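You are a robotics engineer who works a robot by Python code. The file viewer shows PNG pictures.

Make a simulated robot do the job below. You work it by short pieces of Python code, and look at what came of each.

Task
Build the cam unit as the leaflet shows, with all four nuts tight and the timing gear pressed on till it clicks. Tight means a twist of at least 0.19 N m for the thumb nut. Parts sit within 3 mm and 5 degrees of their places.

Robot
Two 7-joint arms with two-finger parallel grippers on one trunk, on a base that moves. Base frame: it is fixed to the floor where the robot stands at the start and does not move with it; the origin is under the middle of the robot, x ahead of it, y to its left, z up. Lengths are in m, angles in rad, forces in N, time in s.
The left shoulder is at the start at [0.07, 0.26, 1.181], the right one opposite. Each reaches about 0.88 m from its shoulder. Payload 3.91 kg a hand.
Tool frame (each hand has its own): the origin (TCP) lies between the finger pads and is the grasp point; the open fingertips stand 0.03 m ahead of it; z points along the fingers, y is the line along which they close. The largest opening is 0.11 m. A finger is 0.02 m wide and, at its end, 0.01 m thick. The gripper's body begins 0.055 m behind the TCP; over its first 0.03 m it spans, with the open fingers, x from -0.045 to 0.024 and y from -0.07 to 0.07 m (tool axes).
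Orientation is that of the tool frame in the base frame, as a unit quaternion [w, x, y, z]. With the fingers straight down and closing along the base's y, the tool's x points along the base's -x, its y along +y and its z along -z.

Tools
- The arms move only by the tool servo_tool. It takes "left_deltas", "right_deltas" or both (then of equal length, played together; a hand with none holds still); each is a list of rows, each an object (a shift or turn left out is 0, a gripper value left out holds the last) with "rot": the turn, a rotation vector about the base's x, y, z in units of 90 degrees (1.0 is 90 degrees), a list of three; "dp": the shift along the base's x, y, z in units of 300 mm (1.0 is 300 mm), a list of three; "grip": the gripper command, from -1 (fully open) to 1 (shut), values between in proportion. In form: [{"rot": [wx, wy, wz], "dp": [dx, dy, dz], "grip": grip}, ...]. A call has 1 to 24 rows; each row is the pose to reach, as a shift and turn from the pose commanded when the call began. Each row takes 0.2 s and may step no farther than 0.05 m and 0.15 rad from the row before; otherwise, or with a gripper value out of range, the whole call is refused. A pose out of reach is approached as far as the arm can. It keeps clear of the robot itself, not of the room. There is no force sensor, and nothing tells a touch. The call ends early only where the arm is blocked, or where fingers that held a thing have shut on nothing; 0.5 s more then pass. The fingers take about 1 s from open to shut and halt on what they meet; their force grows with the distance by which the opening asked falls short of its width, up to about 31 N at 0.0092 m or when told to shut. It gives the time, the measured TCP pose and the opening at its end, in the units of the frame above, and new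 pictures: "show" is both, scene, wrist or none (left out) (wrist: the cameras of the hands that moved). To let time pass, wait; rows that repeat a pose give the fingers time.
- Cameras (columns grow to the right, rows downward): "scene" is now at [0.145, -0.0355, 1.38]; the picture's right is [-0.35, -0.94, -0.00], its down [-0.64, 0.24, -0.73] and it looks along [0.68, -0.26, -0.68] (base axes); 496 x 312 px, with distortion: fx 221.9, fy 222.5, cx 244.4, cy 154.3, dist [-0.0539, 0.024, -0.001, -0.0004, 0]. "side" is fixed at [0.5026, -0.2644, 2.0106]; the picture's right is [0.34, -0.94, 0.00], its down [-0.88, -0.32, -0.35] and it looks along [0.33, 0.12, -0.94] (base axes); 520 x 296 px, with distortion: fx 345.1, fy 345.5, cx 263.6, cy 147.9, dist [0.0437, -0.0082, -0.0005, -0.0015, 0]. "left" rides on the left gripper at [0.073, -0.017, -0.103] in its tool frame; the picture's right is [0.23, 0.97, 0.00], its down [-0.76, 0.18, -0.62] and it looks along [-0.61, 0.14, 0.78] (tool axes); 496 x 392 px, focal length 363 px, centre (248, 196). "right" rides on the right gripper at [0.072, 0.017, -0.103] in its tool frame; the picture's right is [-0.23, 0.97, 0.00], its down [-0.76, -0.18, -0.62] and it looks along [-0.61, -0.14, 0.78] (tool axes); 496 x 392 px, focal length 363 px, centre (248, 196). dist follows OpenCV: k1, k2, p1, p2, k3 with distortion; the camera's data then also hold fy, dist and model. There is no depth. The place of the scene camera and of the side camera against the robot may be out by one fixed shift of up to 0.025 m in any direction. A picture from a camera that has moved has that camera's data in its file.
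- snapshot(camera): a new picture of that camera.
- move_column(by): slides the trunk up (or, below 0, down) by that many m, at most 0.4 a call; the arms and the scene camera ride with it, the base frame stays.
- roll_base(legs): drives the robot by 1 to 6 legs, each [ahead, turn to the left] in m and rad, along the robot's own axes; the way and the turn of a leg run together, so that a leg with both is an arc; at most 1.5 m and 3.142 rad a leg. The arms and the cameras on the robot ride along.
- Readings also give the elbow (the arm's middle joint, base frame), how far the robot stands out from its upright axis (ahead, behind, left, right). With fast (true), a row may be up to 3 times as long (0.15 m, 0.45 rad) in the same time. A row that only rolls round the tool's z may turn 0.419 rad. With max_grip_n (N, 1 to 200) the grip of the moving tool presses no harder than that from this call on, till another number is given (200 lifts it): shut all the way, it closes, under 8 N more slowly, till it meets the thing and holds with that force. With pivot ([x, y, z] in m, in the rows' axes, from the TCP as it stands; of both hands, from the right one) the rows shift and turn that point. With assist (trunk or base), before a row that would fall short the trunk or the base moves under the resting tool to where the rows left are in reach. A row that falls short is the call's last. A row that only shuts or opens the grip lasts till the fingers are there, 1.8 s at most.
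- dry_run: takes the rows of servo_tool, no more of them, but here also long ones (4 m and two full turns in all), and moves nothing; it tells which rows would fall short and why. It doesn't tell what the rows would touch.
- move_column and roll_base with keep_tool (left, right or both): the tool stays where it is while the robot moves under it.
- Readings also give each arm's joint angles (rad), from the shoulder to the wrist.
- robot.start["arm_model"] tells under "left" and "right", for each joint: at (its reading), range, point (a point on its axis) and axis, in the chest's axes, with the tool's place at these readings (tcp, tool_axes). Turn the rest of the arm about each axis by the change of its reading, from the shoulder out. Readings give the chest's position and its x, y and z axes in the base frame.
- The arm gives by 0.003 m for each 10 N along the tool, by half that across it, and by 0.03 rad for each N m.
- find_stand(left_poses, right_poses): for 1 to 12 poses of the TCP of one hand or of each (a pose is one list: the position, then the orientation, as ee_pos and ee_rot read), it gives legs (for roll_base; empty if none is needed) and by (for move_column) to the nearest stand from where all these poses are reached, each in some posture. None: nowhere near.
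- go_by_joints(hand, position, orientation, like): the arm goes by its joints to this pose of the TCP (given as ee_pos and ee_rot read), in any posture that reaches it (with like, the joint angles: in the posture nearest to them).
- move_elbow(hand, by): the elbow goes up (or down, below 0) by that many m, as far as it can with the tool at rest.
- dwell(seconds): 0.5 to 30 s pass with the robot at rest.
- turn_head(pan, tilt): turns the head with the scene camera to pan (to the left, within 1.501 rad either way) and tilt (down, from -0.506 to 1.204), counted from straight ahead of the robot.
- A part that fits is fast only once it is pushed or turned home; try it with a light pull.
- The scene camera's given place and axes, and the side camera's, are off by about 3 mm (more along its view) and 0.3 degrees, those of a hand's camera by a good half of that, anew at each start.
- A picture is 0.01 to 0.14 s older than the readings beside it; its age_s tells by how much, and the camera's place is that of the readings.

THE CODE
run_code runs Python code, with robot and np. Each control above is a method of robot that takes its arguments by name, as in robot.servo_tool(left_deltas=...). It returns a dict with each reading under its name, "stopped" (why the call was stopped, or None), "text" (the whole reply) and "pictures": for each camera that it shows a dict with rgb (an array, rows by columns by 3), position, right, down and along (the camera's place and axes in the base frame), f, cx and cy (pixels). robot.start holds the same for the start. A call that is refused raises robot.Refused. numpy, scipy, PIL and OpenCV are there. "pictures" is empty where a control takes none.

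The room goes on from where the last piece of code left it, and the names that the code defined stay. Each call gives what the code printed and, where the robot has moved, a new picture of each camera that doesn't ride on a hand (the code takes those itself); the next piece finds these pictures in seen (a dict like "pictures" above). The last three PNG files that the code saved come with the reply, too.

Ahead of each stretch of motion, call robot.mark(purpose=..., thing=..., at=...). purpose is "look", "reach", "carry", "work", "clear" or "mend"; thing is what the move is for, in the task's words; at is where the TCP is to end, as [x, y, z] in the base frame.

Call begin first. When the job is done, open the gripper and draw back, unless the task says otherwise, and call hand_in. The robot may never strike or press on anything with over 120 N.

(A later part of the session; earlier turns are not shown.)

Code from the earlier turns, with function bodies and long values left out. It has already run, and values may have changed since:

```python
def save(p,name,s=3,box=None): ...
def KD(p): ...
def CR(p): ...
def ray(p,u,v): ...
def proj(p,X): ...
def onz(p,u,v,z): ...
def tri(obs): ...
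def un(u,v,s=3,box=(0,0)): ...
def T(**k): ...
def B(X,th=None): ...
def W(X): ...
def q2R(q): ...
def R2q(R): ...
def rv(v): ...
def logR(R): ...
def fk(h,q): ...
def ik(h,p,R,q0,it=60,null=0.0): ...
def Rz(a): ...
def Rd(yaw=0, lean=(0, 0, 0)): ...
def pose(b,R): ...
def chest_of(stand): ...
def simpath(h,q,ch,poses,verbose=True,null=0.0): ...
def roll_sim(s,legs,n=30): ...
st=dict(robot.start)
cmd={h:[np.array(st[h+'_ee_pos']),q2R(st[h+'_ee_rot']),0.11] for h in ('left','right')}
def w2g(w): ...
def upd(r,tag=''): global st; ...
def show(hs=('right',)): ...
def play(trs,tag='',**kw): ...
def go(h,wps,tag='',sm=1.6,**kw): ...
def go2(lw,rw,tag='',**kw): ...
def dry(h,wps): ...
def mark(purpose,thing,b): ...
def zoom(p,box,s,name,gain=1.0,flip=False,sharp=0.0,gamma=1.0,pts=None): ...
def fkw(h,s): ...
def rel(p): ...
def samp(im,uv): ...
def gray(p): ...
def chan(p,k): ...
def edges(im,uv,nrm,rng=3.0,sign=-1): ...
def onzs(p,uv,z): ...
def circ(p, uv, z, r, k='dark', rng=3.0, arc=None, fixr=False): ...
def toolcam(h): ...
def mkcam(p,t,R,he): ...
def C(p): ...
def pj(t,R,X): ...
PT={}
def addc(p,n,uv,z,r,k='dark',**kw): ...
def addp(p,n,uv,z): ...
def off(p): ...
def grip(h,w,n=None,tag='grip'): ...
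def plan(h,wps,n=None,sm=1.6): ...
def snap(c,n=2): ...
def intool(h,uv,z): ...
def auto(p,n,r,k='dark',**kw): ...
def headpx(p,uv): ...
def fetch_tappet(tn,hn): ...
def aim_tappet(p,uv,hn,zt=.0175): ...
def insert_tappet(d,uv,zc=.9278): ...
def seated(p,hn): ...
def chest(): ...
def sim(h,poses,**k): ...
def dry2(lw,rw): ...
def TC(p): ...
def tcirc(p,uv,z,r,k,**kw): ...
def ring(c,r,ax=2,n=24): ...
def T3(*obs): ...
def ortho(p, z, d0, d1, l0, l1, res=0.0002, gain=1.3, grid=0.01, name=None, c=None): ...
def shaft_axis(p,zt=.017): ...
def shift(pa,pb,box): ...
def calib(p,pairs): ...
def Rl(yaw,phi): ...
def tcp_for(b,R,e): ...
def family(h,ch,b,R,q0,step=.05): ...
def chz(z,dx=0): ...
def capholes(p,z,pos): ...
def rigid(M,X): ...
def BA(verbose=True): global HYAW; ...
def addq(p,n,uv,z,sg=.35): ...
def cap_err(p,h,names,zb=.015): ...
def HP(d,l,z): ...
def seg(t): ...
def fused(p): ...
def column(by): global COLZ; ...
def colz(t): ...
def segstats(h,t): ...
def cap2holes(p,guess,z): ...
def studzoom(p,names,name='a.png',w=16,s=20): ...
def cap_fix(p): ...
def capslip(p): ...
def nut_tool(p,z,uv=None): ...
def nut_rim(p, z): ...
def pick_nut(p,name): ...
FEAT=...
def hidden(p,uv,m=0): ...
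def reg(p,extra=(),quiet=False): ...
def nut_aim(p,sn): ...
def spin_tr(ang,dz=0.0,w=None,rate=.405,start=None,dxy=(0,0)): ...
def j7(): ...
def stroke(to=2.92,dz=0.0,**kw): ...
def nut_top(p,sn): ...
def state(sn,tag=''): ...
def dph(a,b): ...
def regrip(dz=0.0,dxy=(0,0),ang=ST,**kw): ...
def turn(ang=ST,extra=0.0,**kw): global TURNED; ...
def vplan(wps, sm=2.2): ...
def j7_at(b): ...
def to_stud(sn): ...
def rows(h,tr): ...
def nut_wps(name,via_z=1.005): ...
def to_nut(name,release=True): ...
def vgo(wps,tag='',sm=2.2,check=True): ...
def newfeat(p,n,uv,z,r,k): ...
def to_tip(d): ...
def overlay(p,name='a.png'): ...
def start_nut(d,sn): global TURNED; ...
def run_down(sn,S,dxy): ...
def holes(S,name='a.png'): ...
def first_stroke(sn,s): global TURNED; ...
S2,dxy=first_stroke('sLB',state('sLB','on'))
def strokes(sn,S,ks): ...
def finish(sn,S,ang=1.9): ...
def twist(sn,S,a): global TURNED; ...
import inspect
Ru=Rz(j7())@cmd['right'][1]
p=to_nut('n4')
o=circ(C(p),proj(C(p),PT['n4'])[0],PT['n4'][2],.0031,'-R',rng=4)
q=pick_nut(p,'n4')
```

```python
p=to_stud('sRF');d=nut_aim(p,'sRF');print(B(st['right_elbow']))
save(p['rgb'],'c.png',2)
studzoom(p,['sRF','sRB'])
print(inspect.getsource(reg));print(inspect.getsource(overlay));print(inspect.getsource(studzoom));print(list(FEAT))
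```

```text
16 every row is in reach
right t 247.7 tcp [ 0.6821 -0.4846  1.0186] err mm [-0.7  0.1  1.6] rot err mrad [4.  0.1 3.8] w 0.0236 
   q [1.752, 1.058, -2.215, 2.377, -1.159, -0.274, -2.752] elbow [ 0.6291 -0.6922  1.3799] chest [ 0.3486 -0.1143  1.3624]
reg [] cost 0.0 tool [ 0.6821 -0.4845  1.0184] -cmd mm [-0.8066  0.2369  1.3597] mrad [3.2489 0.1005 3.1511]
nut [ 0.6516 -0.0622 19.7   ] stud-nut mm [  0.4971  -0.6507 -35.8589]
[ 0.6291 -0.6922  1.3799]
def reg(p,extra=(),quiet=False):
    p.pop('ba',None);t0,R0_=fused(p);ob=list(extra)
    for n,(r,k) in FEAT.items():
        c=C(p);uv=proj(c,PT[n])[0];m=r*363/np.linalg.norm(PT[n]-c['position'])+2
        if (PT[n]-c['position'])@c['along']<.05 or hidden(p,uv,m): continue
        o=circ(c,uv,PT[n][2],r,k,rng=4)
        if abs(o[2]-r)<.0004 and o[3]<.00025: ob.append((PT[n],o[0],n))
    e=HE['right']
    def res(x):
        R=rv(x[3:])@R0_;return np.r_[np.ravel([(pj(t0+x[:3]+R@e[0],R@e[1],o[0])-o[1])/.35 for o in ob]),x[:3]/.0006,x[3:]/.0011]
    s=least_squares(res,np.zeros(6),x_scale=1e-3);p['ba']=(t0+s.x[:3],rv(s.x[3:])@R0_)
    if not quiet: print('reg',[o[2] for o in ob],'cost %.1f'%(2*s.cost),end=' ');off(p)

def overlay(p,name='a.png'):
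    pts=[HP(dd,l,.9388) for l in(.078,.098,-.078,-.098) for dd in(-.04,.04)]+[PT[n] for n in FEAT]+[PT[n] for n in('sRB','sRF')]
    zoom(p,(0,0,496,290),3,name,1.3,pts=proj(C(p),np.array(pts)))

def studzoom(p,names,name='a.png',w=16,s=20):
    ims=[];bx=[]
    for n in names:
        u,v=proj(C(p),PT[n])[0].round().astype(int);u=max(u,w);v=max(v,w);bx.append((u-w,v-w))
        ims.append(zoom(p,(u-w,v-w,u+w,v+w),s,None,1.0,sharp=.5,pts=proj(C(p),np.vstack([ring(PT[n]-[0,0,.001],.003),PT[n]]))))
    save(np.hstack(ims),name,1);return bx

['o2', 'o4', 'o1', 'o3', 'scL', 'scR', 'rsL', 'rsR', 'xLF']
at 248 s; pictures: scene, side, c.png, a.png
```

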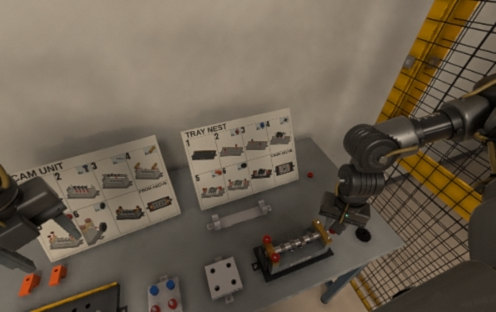

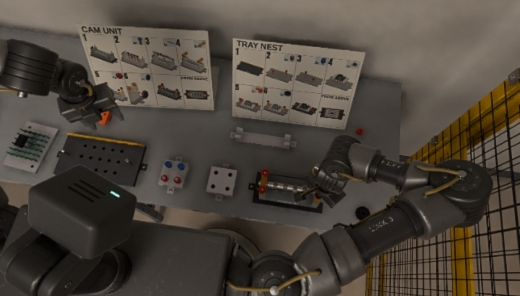

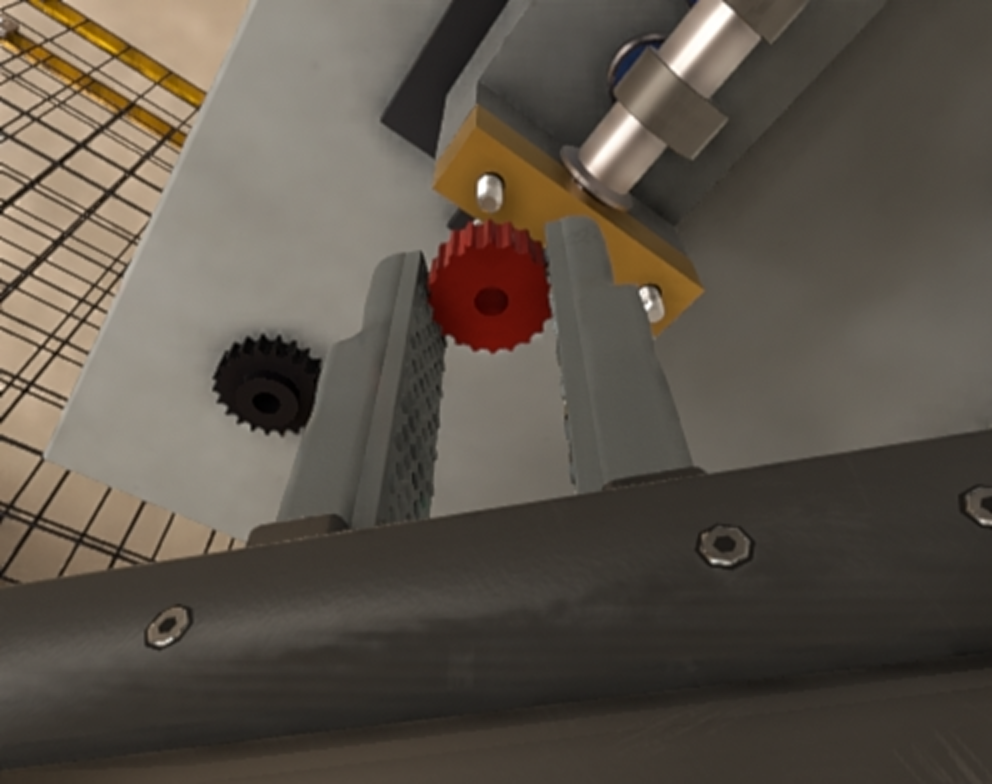

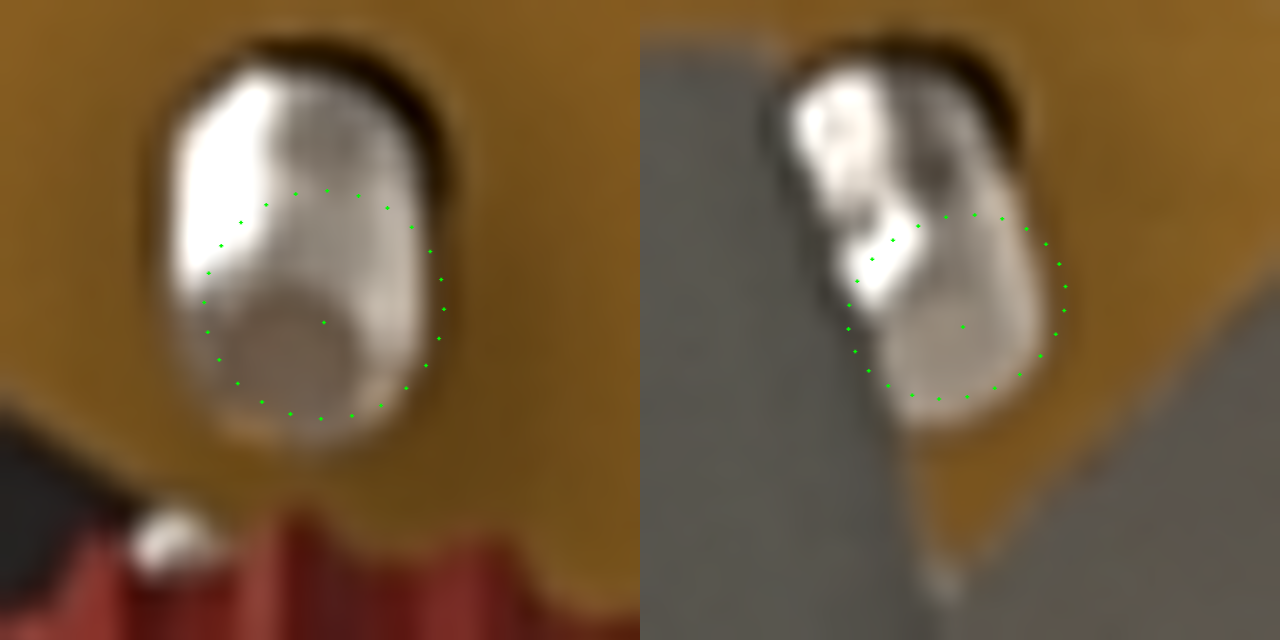

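```python
pRF=p
uF=proj(C(p),PT['sRF'])[0]+[-1.4,1.45];uB=proj(C(p),PT['sRB'])[0]+[-1.1,1.4]
ex=[(PT['sRF'],uF,'sRF')]*3+[(PT['sRB'],uB,'sRB')]
reg(p,ex);d=nut_aim(p,'sRF')
overlay(p,'b.png')
p=to_tip(d);d2=nut_aim(p,'sRF');overlay(p,'c.png');studzoom(p,['sRF','sRB'],w=26,s=12)
```

```text
reg ['sRF', 'sRF', 'sRF', 'sRB'] cost 2.9 tool [ 0.6823 -0.4837  1.0179] -cmd mm [-0.587   1.0631  0.9054] mrad [3.4426 0.1193 3.1544]
nut [ 0.6516 -0.0622 19.7   ] stud-nut mm [  0.2781  -1.4833 -35.4046]
right t 249.1 tcp [ 0.6835 -0.4869  0.9865] err mm [ 0.4 -0.7  0.9] rot err mrad [ 0.4 -7.1 -0.5] w 0.0236 
   q [1.609, 1.065, -2.155, 2.313, -1.134, -0.351, -2.817] elbow [ 0.6293 -0.6937  1.3517] chest [ 0.3487 -0.1144  1.3626]
reg [] cost 0.0 tool [ 0.6828 -0.4865  0.9869] -cmd mm [-0.3467 -0.2626  1.2972] mrad [-0.3171 -7.0184  0.682 ]
nut [ 0.6699 -0.0556 19.7   ] stud-nut mm [-0.4711  1.4329 -4.3867]
at 249 s; pictures: scene, side, b.png, c.png, a.png
```

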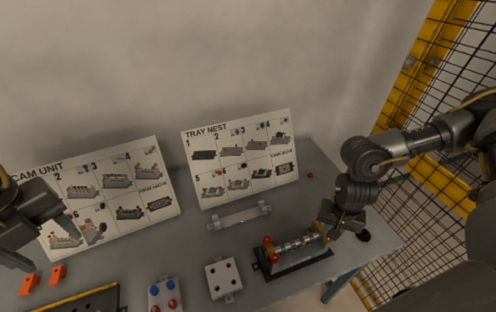

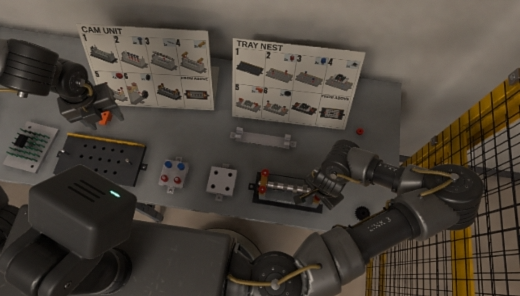

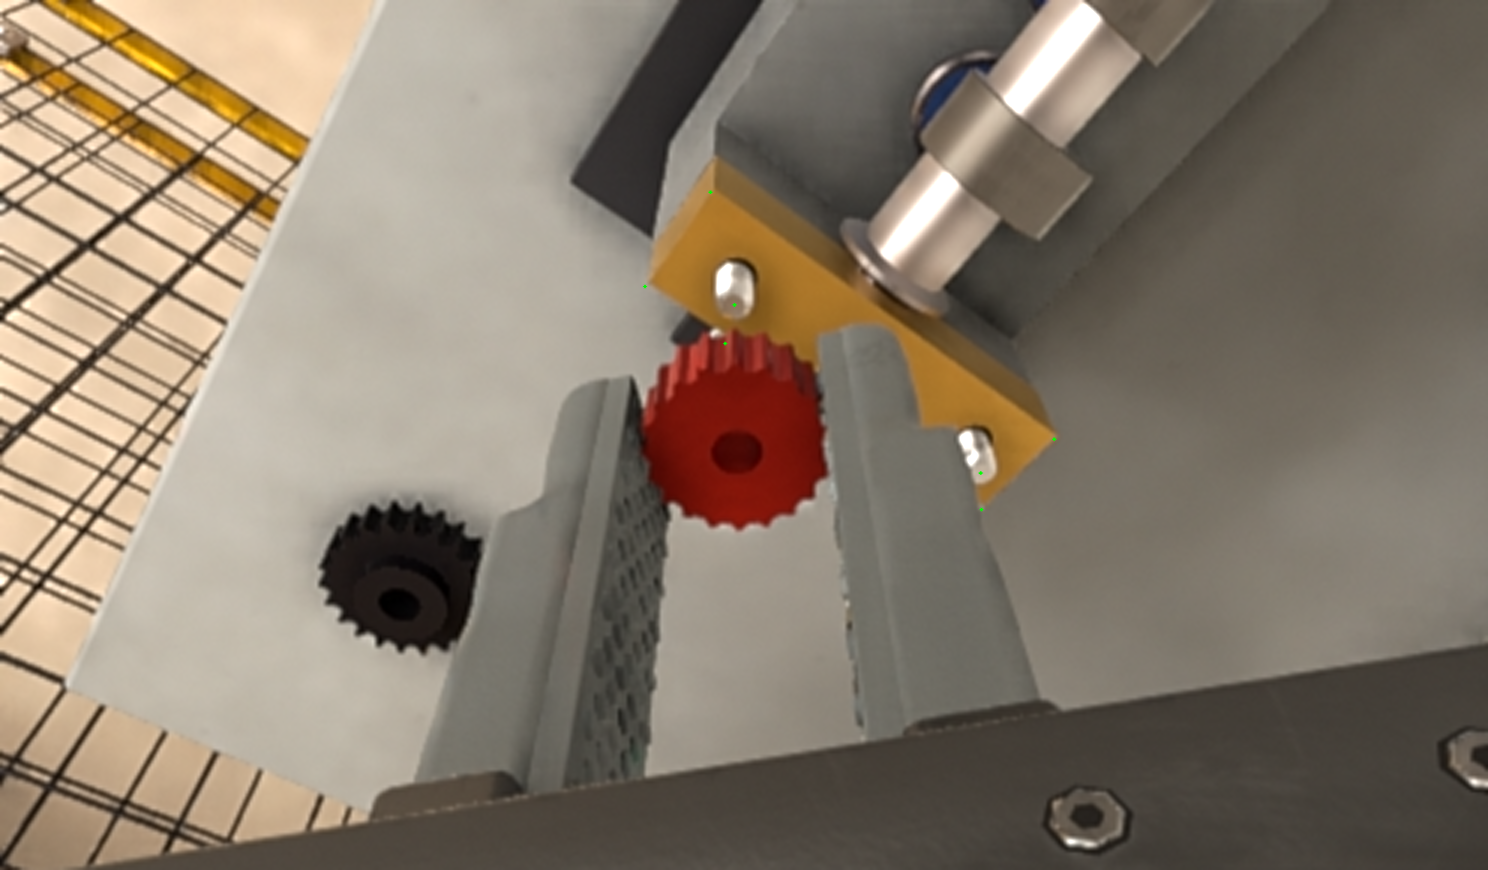

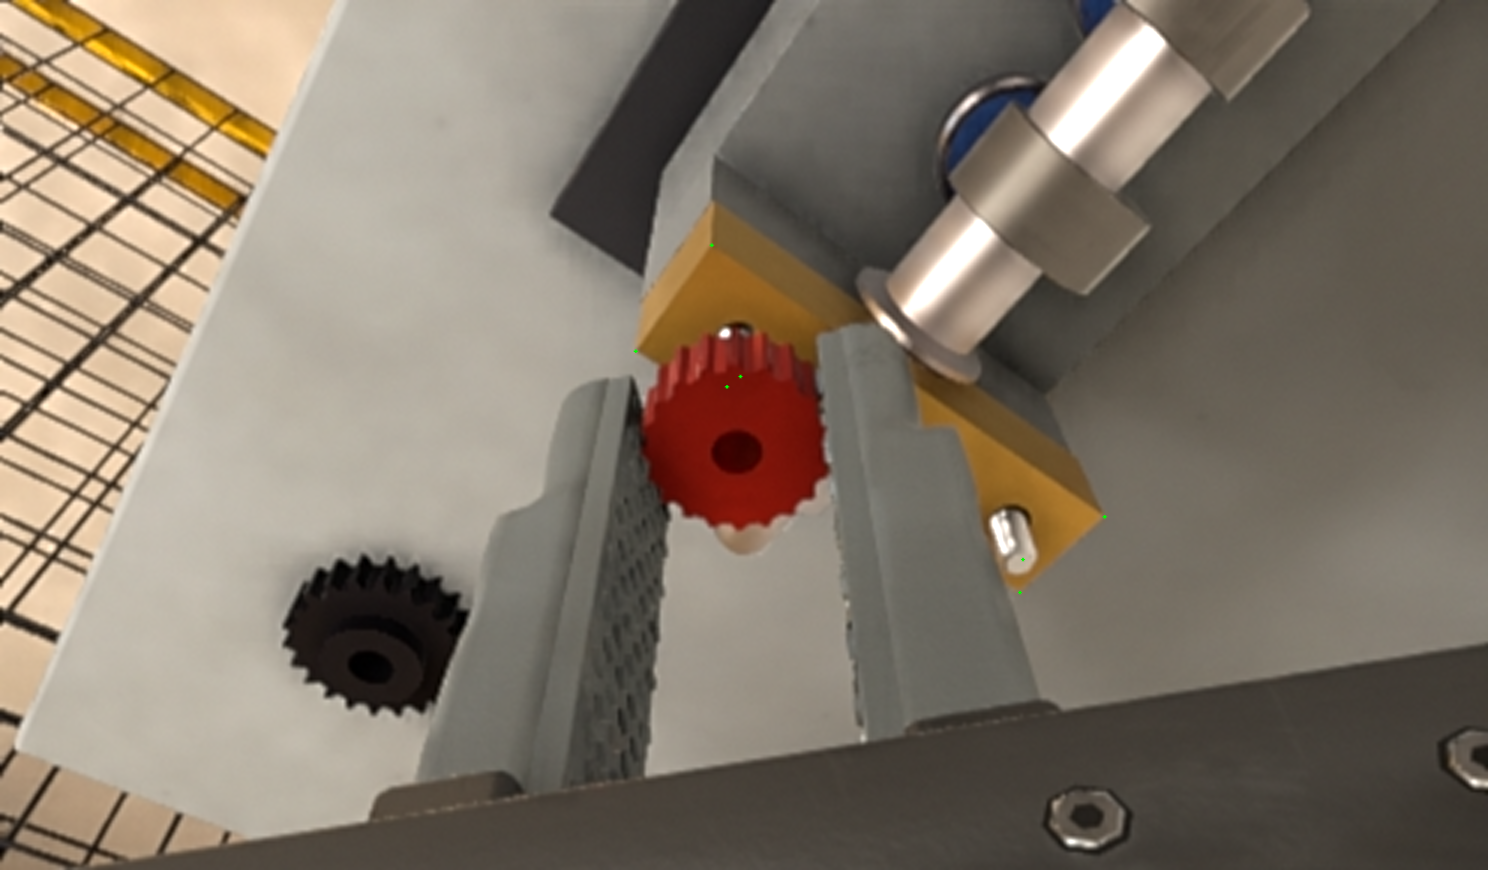

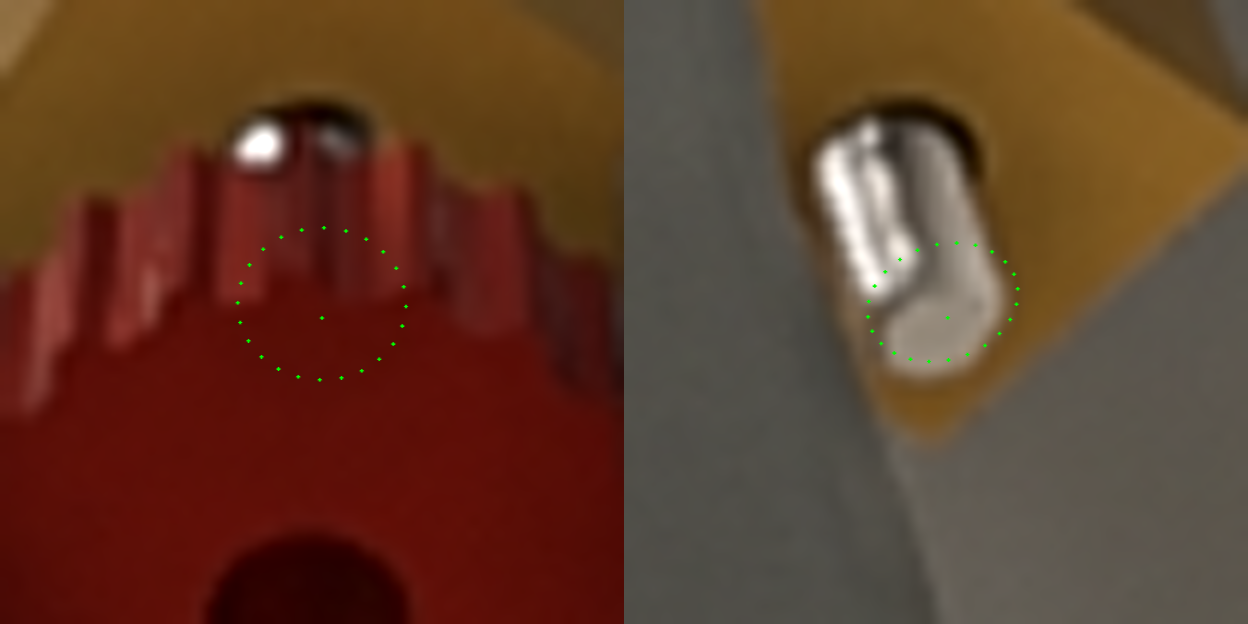

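```python
pRF2=p
uF=proj(C(p),PT['sRF'])[0]+[-1.6,1.5];uB=proj(C(p),PT['sRB'])[0]+[-1.25,1.4]
reg(p,[(PT['sRF'],uF,'sRF')]*2+[(PT['sRB'],uB,'sRB')]*2);d=nut_aim(p,'sRF')
b=B(cmd['right'][0])+d
go('right',[((b[0],b[1],b[2]+.002),None,None,.003),((b[0],b[1],b[2]-.0082),None,None,.0035)],'!on stud',sm=1)
s=state('sRF','on');print('depth',(PT['sRF'][2]-(s['z']-.0335))*1e3)
holes([S2[0],s]);overlay(s['p'],'b.png')
```

```text
reg ['sRF', 'sRF', 'sRB', 'sRB'] cost 2.5 tool [ 0.6831 -0.4857  0.9864] -cmd mm [-0.0761  0.4761  0.8167] mrad [-0.225  -6.9725  0.6829]
nut [ 0.6699 -0.0556 19.7   ] stud-nut mm [-0.7402  0.6911 -3.9061]
right t 250.4 tcp [ 0.6824 -0.4848  0.9768] err mm [-0.   0.7  3.3] rot err mrad [-0.5 -8.9 -0.5] w 0.0236 
   q [1.578, 1.059, -2.157, 2.295, -1.114, -0.374, -2.834] elbow [ 0.6299 -0.688   1.344 ] chest [ 0.3485 -0.1143  1.3627]
on       t 250.4 j7 -2.834 w 0.0236 tcp z 0.9773 off [-0.6 -0.3  3.9] yaw err 0.7 nut [ 0.61 -0.01] top 0.9583 phase -6.8
depth 5.154639302454633
at 250 s; pictures: scene, side, a.png, b.png
```

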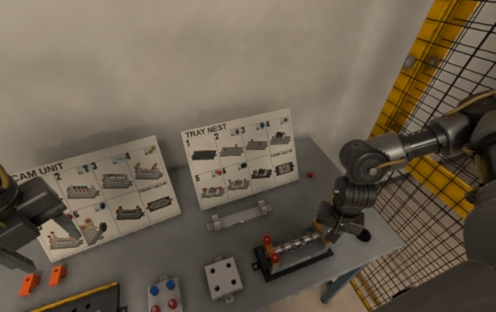

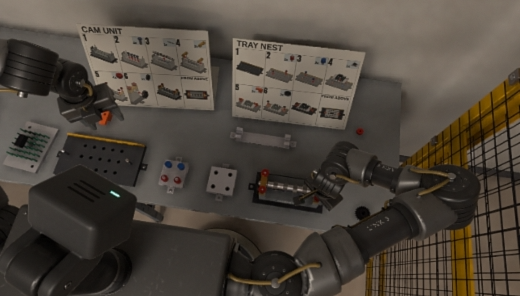

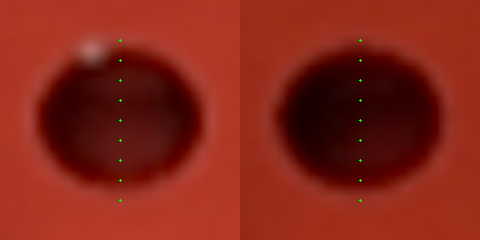

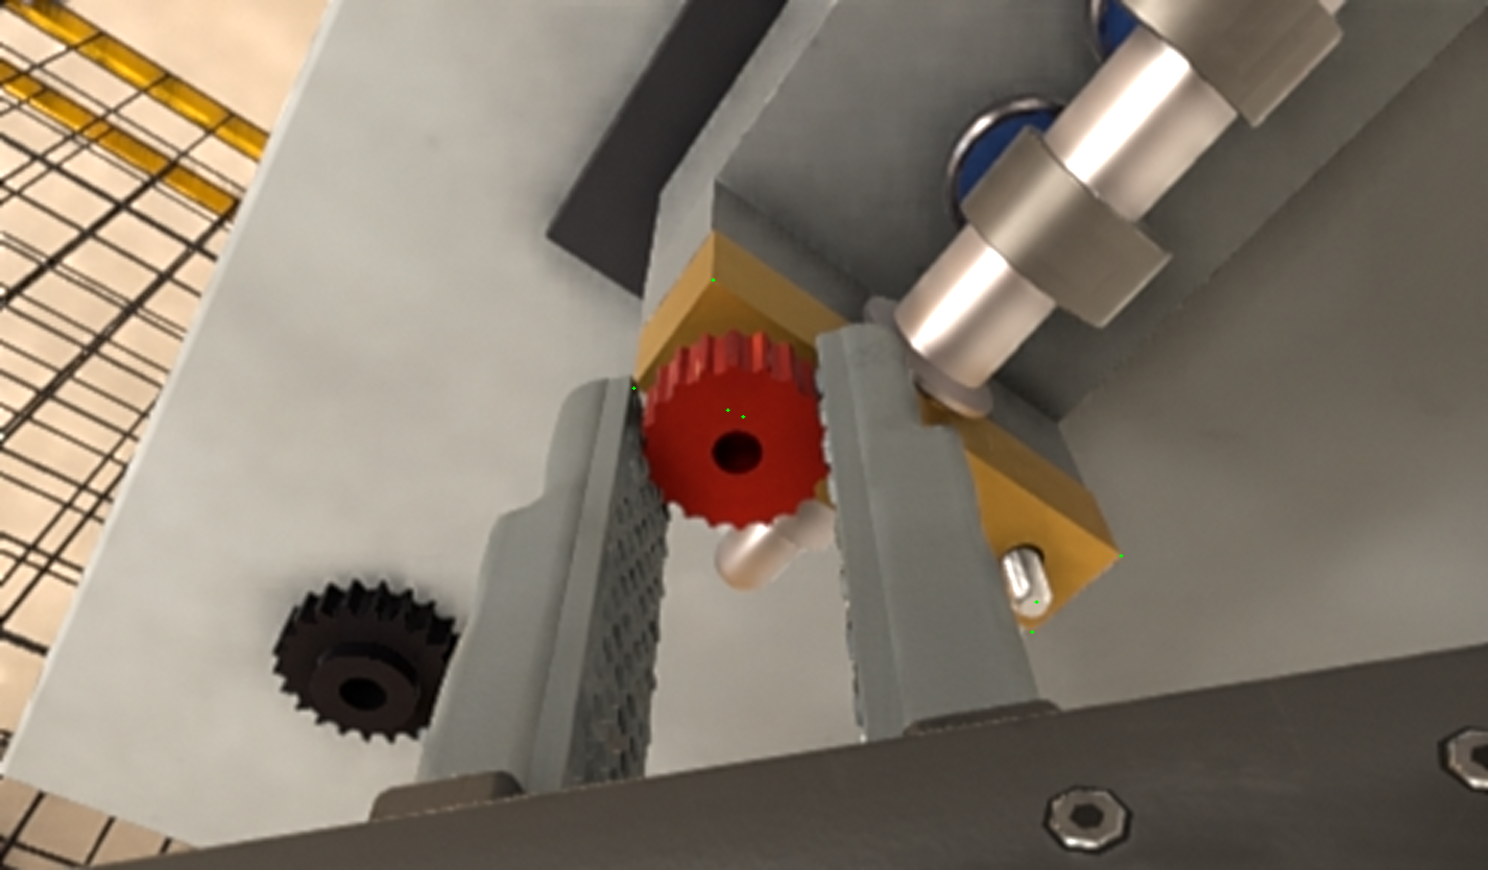

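```python
pRF3=s['p']
S3,dxy=first_stroke('sRF',s);print(B(st['right_elbow']),dxy)
assert abs(S3[-1]['e'][:2]).max()<.002 and B(st['right_elbow'])[1]>-.745
regrip(dz=S3[-1]['off'][2]-.0013,dxy=dxy,ang=j7()+2.92);S3.append(state('sRF','regrip'))
assert .021<S3[-1]['w']<.026 and abs(S3[-1]['e'][:2]).max()<.0028
turn(2.90-j7());S3.append(state('sRF','after 2'));print(B(st['right_elbow']))
holes(S3)
```

```text
after 1  t 253.8 j7 2.902 w 0.0236 tcp z 0.9760 off [ 0.1 -0.2  1.8] yaw err -7.0 nut [ 0.56 -0.03] top 0.9571 phase -7.3
[ 0.63   -0.6906  1.3443] [-0.0006  0.0001]
regrip   t 258.4 j7 -2.929 w 0.0232 tcp z 0.9762 off [-0.6 -0.2  1.5] yaw err 1.5 nut [-1.16 -0.02] top 0.9583 phase 2.1
after 2  t 261.8 j7 2.897 w 0.0231 tcp z 0.9747 off [-0.3  0.   1. ] yaw err 1.5 nut [-1.15 -0.03] top 0.9568 phase 2.9
[ 0.6266 -0.6943  1.3421]
at 262 s; pictures: scene, side, a.png
```

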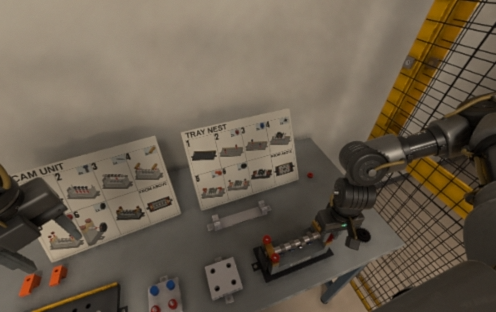

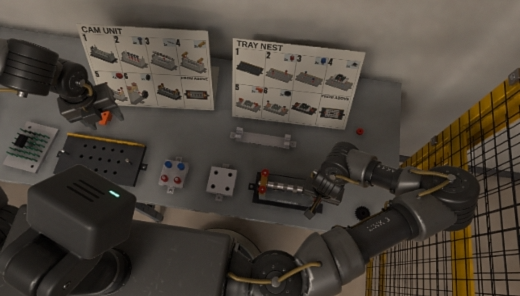

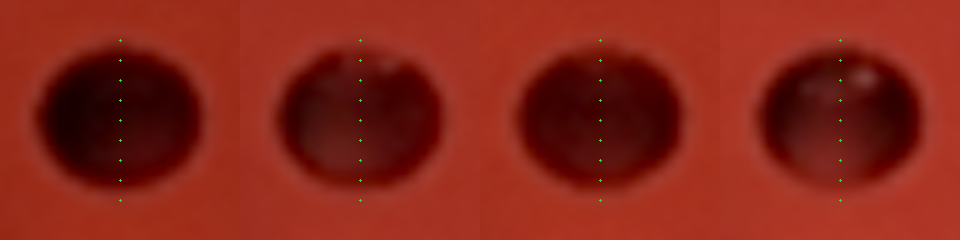

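```python
strokes('sRF',S3,(3,4));holes(S3);holes(S2[:8],'b.png')
```

```text
regrip   t 266.8 j7 -2.913 w 0.0231 tcp z 0.9753 off [-0.5  0.   1.6] yaw err -0.1 nut [-0.39 -0.01] top 0.9563 phase -6.0
after 3  t 270.2 j7 2.904 w 0.0222 tcp z 0.9739 off [-0.5 -0.3  1.1] yaw err 1.7 nut [-0.48  0.02] top 0.9548 phase 6.0
   turns 2.77 elbow [ 0.6287 -0.6916  1.3426]
regrip   t 274.8 j7 -2.915 w 0.0238 tcp z 0.9745 off [-0.6 -0.2  1.7] yaw err -1.2 nut [-0.77  0.07] top 0.9561 phase -2.4
after 4  t 278.2 j7 2.908 w 0.0238 tcp z 0.9735 off [-0.5 -0.1  1.6] yaw err 0.4 nut [-0.79  0.05] top 0.9546 phase -2.5
   turns 3.69 elbow [ 0.6294 -0.6922  1.3399]
at 278 s; pictures: scene, side, a.png, b.png
```

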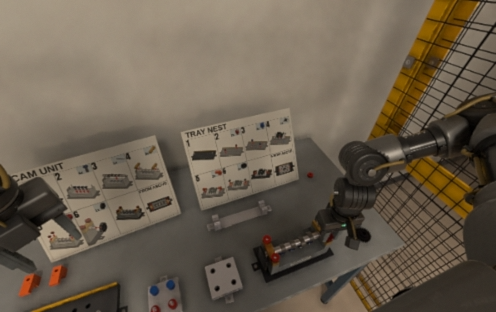

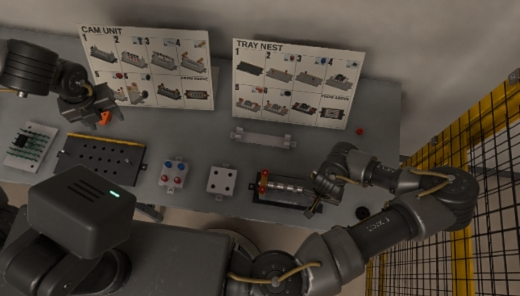

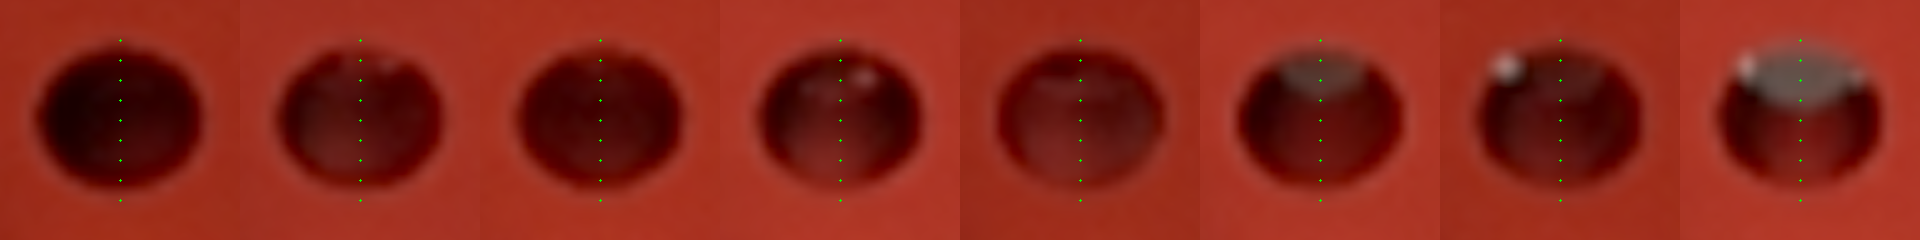

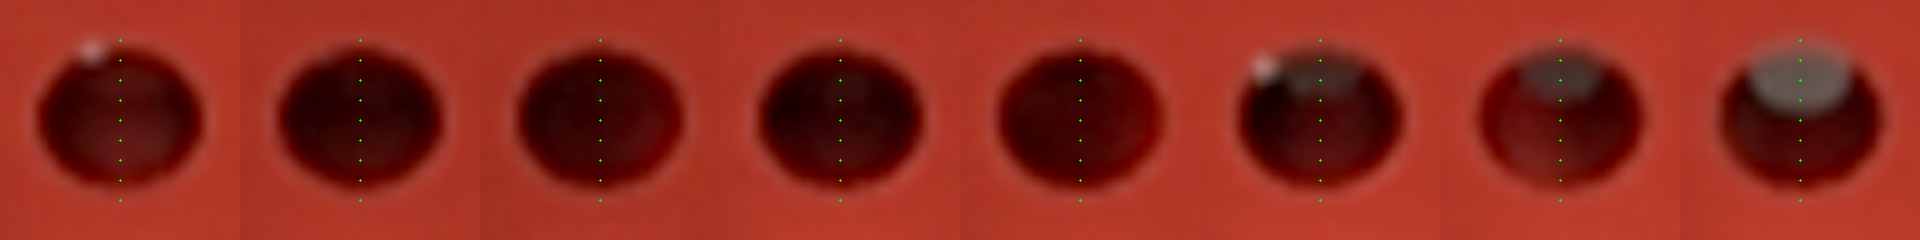

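```python
regrip(ang=5.4);S3.append(state('sRF','regrip'));assert .021<S3[-1]['w']<.026 and abs(S3[-1]['e'][:2]).max()<.003
turn(4.3,extra=.0001,rate=.35);S3.append(state('sRF','tighten'))
twist('sRF',S3,.12)
holes(S3[-4:]+[S2[-1]])
```

```text
regrip   t 282.4 j7 -2.487 w 0.0233 tcp z 0.9733 off [-0.6 -0.2  1.4] yaw err -1.1 nut [-0.31  0.08] top 0.9549 phase 0.6
tighten  t 285.6 j7 1.799 w 0.0234 tcp z 0.9730 off [-0.8 -0.4  1.7] yaw err 5.1 nut [-1.16 -0.  ] top 0.9535 phase 1.1
twist    t 286.2 j7 1.927 w 0.0228 tcp z 0.9730 off [-0.8 -0.4  1.6] yaw err -2.6 nut [-1.06  0.01] top 0.9533 phase -6.2
knurl moved -7.3 of -6.9 turns 4.40
at 286 s; pictures: scene, side, a.png
```

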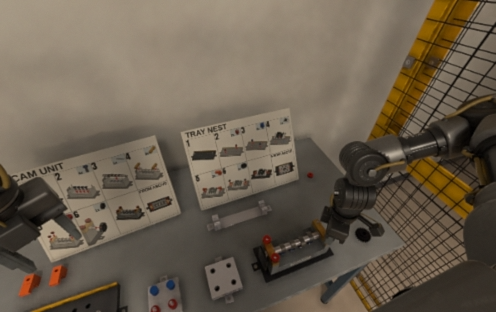

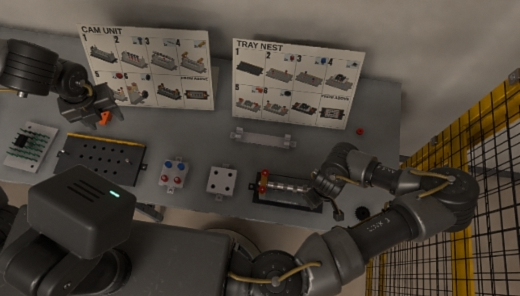

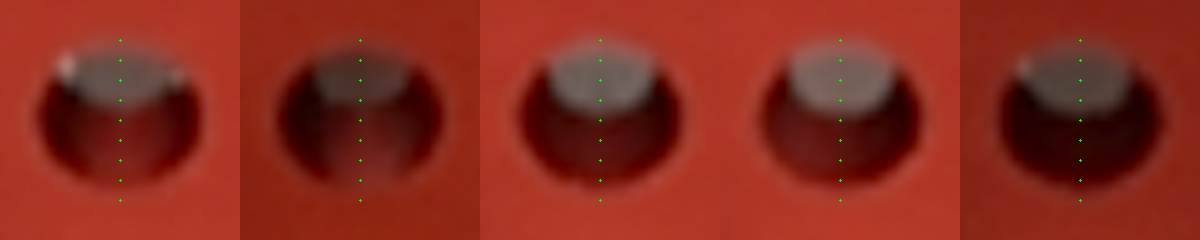

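```python
twist('sRF',S3,.13)
```

```text
twist    t 286.8 j7 2.049 w 0.0226 tcp z 0.9732 off [-0.7 -0.2  1.8] yaw err 6.4 nut [-0.91 -0.  ] top 0.9535 phase 5.2
knurl moved -6.6 of -7.4 turns 4.42
at 287 s; pictures: scene, side
```

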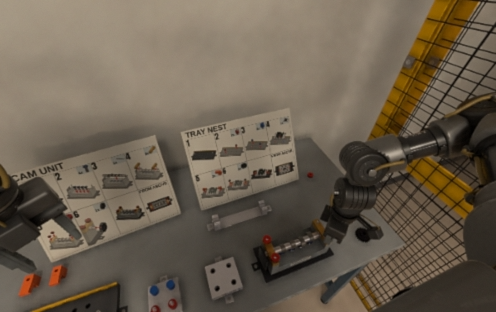

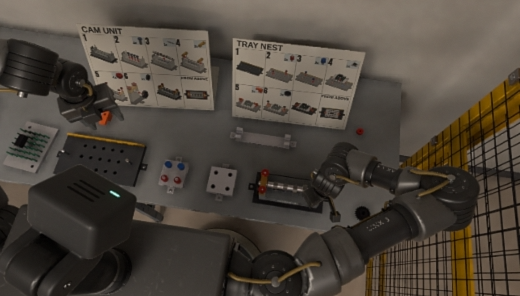

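```python
twist('sRF',S3,.13)
if dph(S3[-2],S3[-1])>-4.5:
    twist('sRF',S3,.45);twist('sRF',S3,.12)
```

```text
twist    t 287.4 j7 2.173 w 0.0226 tcp z 0.9731 off [-0.7 -0.2  1.8] yaw err 14.2 nut [-0.91  0.03] top 0.9537 phase -1.7
knurl moved -6.9 of -7.4 turns 4.44
at 287 s; pictures: scene, side
```

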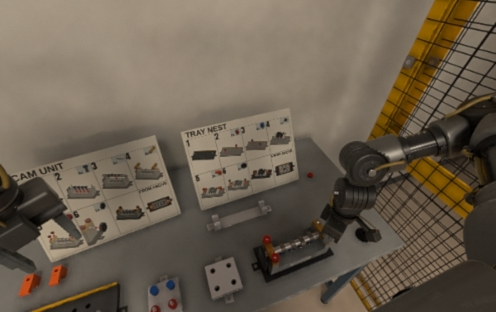

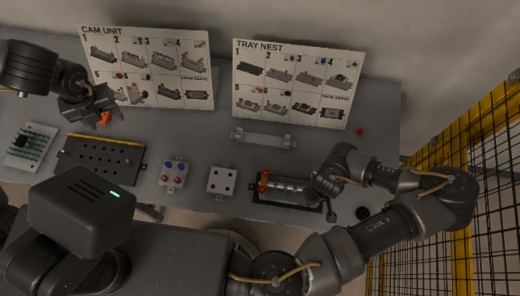

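```python
Rc=cmd['right'][1];xb=B(Rc[:,0]);yaw0=np.arctan2(xb[1],xb[0]);print(np.degrees(yaw0))
a=(np.radians(-130)-yaw0)%(2*np.pi);n=B(PT['n3'])-B(segstats('right',st['t'])[1]);print(a,j7_at((n[0],n[1],.9))-a)
b=B(cmd['right'][0]);m=b+.8*(n-b)
wps=[((b[0],b[1],1.0),.05*a,None,.02),((m[0],m[1]-.01,1.005),a,.044),((n[0],n[1],.955),a,None,.025),((n[0],n[1],.915),None,None,.02)]
tr=vplan(wps+[((n[0],n[1],.881),None,None,.02)]);print(len(tr))
print(robot.dry_run(right_deltas=rows('right',tr))['text'])
print([j['range'] for j in robot.start['arm_model']['right']['joints']] if 'joints' in robot.start['arm_model']['right'] else robot.start['arm_model']['right'])
```

```text
-149.71946553214028
0.3441696002693835 1.003182530842869
19
every row is in reach
{'at': [2.54801, 0.51382, -2.44922, 1.43972, -1.45997, 0.83008, 2.16281], 'range': [[-1.15192, 2.96706], [-0.40143, 2.56563], [-2.56563, 2.56563], [0.03491, 2.51327], [-1.46608, 1.46608], [-2.00713, 2.00713], [-3.00197, 3.00197]], 'point': [[0.0698, -0.1876, 0.0001], [0.0698, -0.26, 0.0001], [0.1251, -0.3158, 0.0821], [0.2793, -0.4287, 0.2681], [0.4929, -0.333, 0.2737], [0.5249, -0.3805, 0.2214], [0.5249, -0.3805, 0.1664]], 'axis': [[0.0, -1.0, 0.0001], [0.829, -0.0001, -0.5592], [0.487, -0.4914, 0.7221], [-0.3178, 0.6704, 0.6705], [0.3765, -0.5598, 0.7381], [0.8297, 0.5582, 0.0001], [0.0002, -0.0001, -1.0]], 'slides': [False, False, False, False, False, False, False], 'tcp': [0.5249, -0.3805, 0.0314], 'tool_axes': [[-1.0, -0.0001, -0.0002], [-0.0001, 1.0, -0.0001], [0.0002, -0.0001, -1.0]]}
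at 287 s; pictures: scene, side
```

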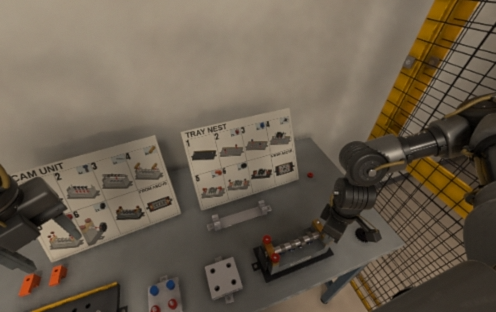

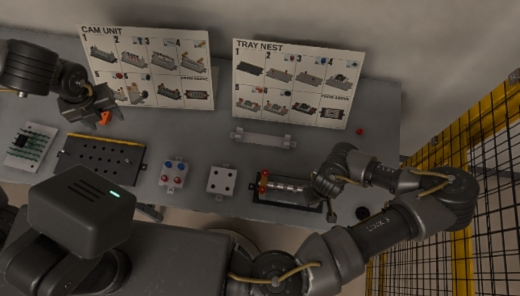

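```python
mark('clear','thumb nut',(b[0],b[1],1.0));grip('right',.036)
mark('reach','thumb nut',(n[0],n[1],.883));vgo(wps,'pre n3')
p=snap('right',3);off(p);pn3=p
o=circ(C(p),proj(C(p),PT['n3'])[0],PT['n3'][2],.0031,'-R',rng=4);print(o[1],B(PT['n3']))
save(p['rgb'],'a.png',2)
```

```text
right t 288.2 tcp [ 0.6811 -0.4852  0.9736] err mm [-0.8 -0.1  2.3] rot err mrad [ 4.3 -0.9  4.7] w 0.036 
   q [1.545, 1.065, -2.126, 2.288, -1.119, -0.38, 2.182] elbow [ 0.6269 -0.6894  1.3387] chest [ 0.3488 -0.1146  1.3619]
17 every row is in reach
right t 292.1 tcp [ 0.9721 -0.6259  0.9161] err mm [-1.2 -0.6  1.1] rot err mrad [ 3.4  2.3 -3.6] w 0.045 
   q [1.347, 0.478, -2.323, 0.447, -0.913, 0.623, 0.972] elbow [ 0.757  -0.5283  1.2673] chest [ 0.3489 -0.1145  1.3641]
tool [ 0.9725 -0.625   0.9159] -cmd mm [-0.8048  0.2416  0.8577] mrad [ 4.1191  2.7655 -2.5208]
[ 0.9737 -0.6241  0.8634] [ 0.9728 -0.6253  0.8634]
at 292 s; pictures: scene, side, a.png
```

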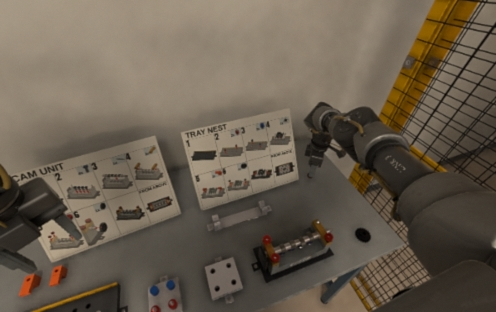

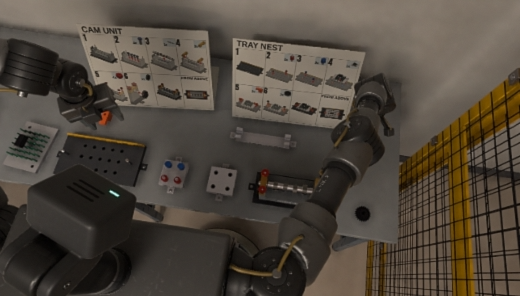

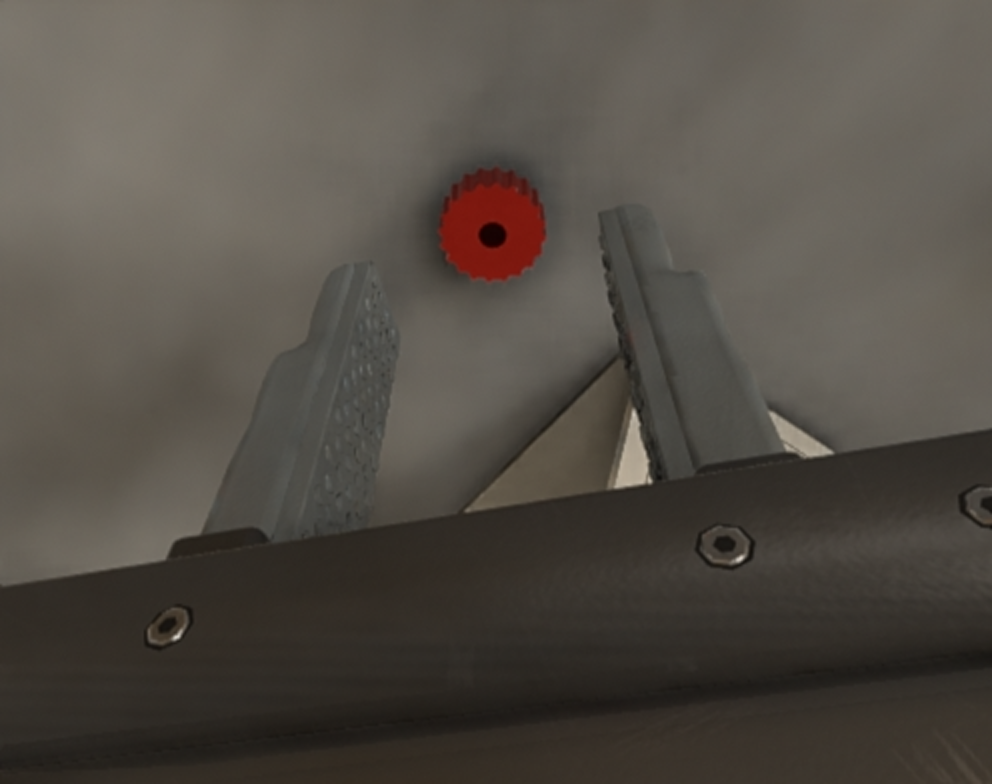

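```python
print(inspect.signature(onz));print(B(onz(C(p),(311,176),.8495)),B(onz(C(p),(232,255),.8495)))
q=pick_nut(p,'n3');save(q['rgb'],'a.png',2)
```

```text
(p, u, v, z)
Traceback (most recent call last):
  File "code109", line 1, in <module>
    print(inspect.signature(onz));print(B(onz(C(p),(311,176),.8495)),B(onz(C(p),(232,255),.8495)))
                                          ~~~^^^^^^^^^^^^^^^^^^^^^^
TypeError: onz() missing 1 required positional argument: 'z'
at 292 s; pictures: none, as the robot has not moved
```

```python
cn=B(onz(C(p),311,176,.8495));print(cn,B(onz(C(p),232,255,.8495)));assert cn[1]>-.58
q=pick_nut(p,'n3');save(q['rgb'],'a.png',2)
```

```text
[ 0.9864 -0.5687  0.8495] [ 1.067  -0.5667  0.8495]
right t 293.6 tcp [ 0.9745 -0.6238  0.8844] err mm [-0.1  0.6  2.2] rot err mrad [ 3.4  2.3 -3.6] w 0.0418 
   q [1.244, 0.4, -2.517, 0.283, -0.717, 0.812, 1.134] elbow [ 0.7505 -0.501   1.2249] chest [ 0.3489 -0.1146  1.3641]
nut in tool [-0.2567  0.4586 21.845 ] [ 1.0095  0.7532 19.7   ]
right t 295.1 tcp [ 0.9724 -0.6255  0.884 ] err mm [-1.5 -0.4  1.8] rot err mrad [ 3.4  2.3 -3.6] w 0.0224 
   q [1.243, 0.401, -2.512, 0.284, -0.723, 0.806, 1.127] elbow [ 0.7509 -0.5035  1.228 ] chest [ 0.3489 -0.1146  1.3641]
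held [-1.9691 -0.1882 21.3515] [-0.9673  0.0482 19.7   ] -2.6644599764576116
at 295 s; pictures: scene, side, a.png
```

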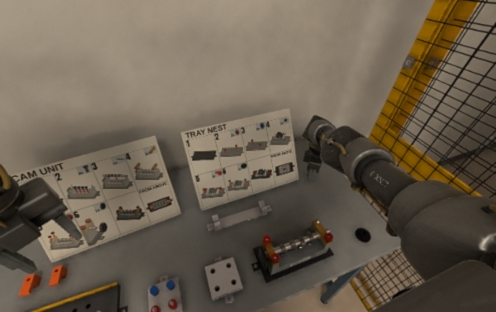

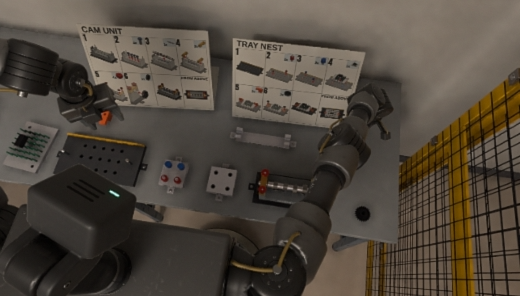

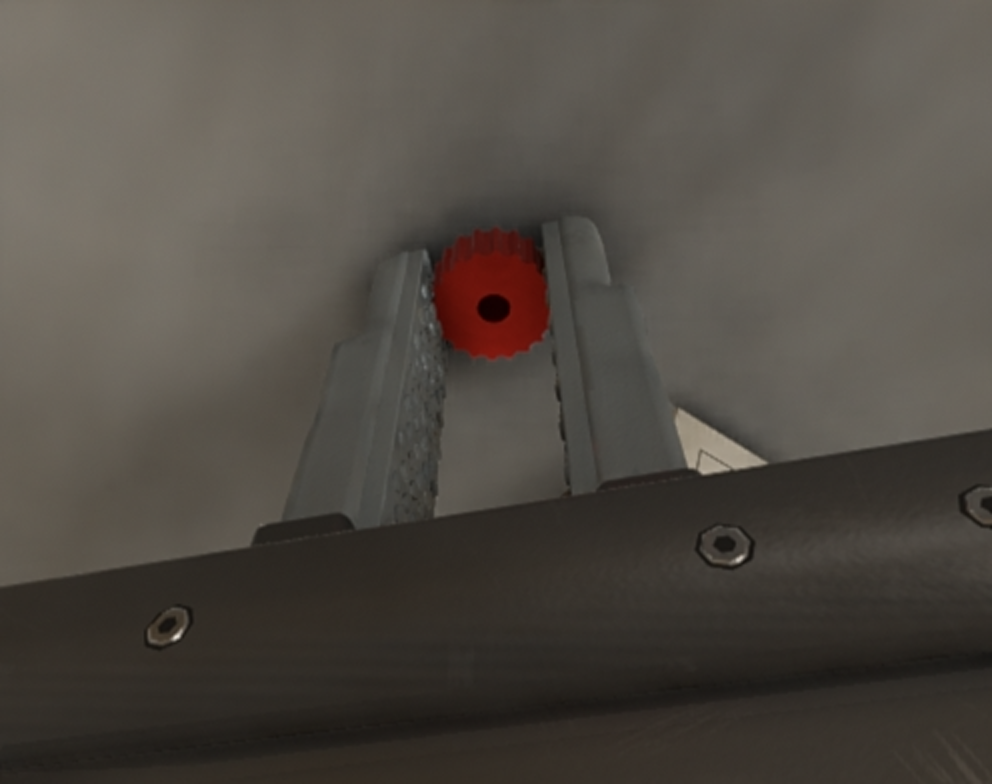

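```python
p=to_stud('sRB');pRB=p;d=nut_aim(p,'sRB');print(B(st['right_elbow']))
overlay(p,'b.png');studzoom(p,['sRB'])
```

```text
17 every row is in reach
right t 299.0 tcp [ 0.7385 -0.4855  1.0192] err mm [-0.3 -0.3  2.2] rot err mrad [ 5.3 -5.7  0.8] w 0.0224 
   q [1.754, 0.997, -2.175, 2.196, -1.143, -0.175, -2.738] elbow [ 0.6464 -0.6763  1.3891] chest [ 0.3491 -0.1136  1.3613]
reg [] cost 0.0 tool [ 0.7382 -0.4854  1.019 ] -cmd mm [-0.6614 -0.16    2.0481] mrad [ 2.4225 -5.1756  1.3607]
nut [-0.8775  0.0771 19.7   ] stud-nut mm [ -1.0001   0.7507 -36.558 ]
[ 0.6464 -0.6763  1.3891]
at 299 s; pictures: scene, side, b.png, a.png
```

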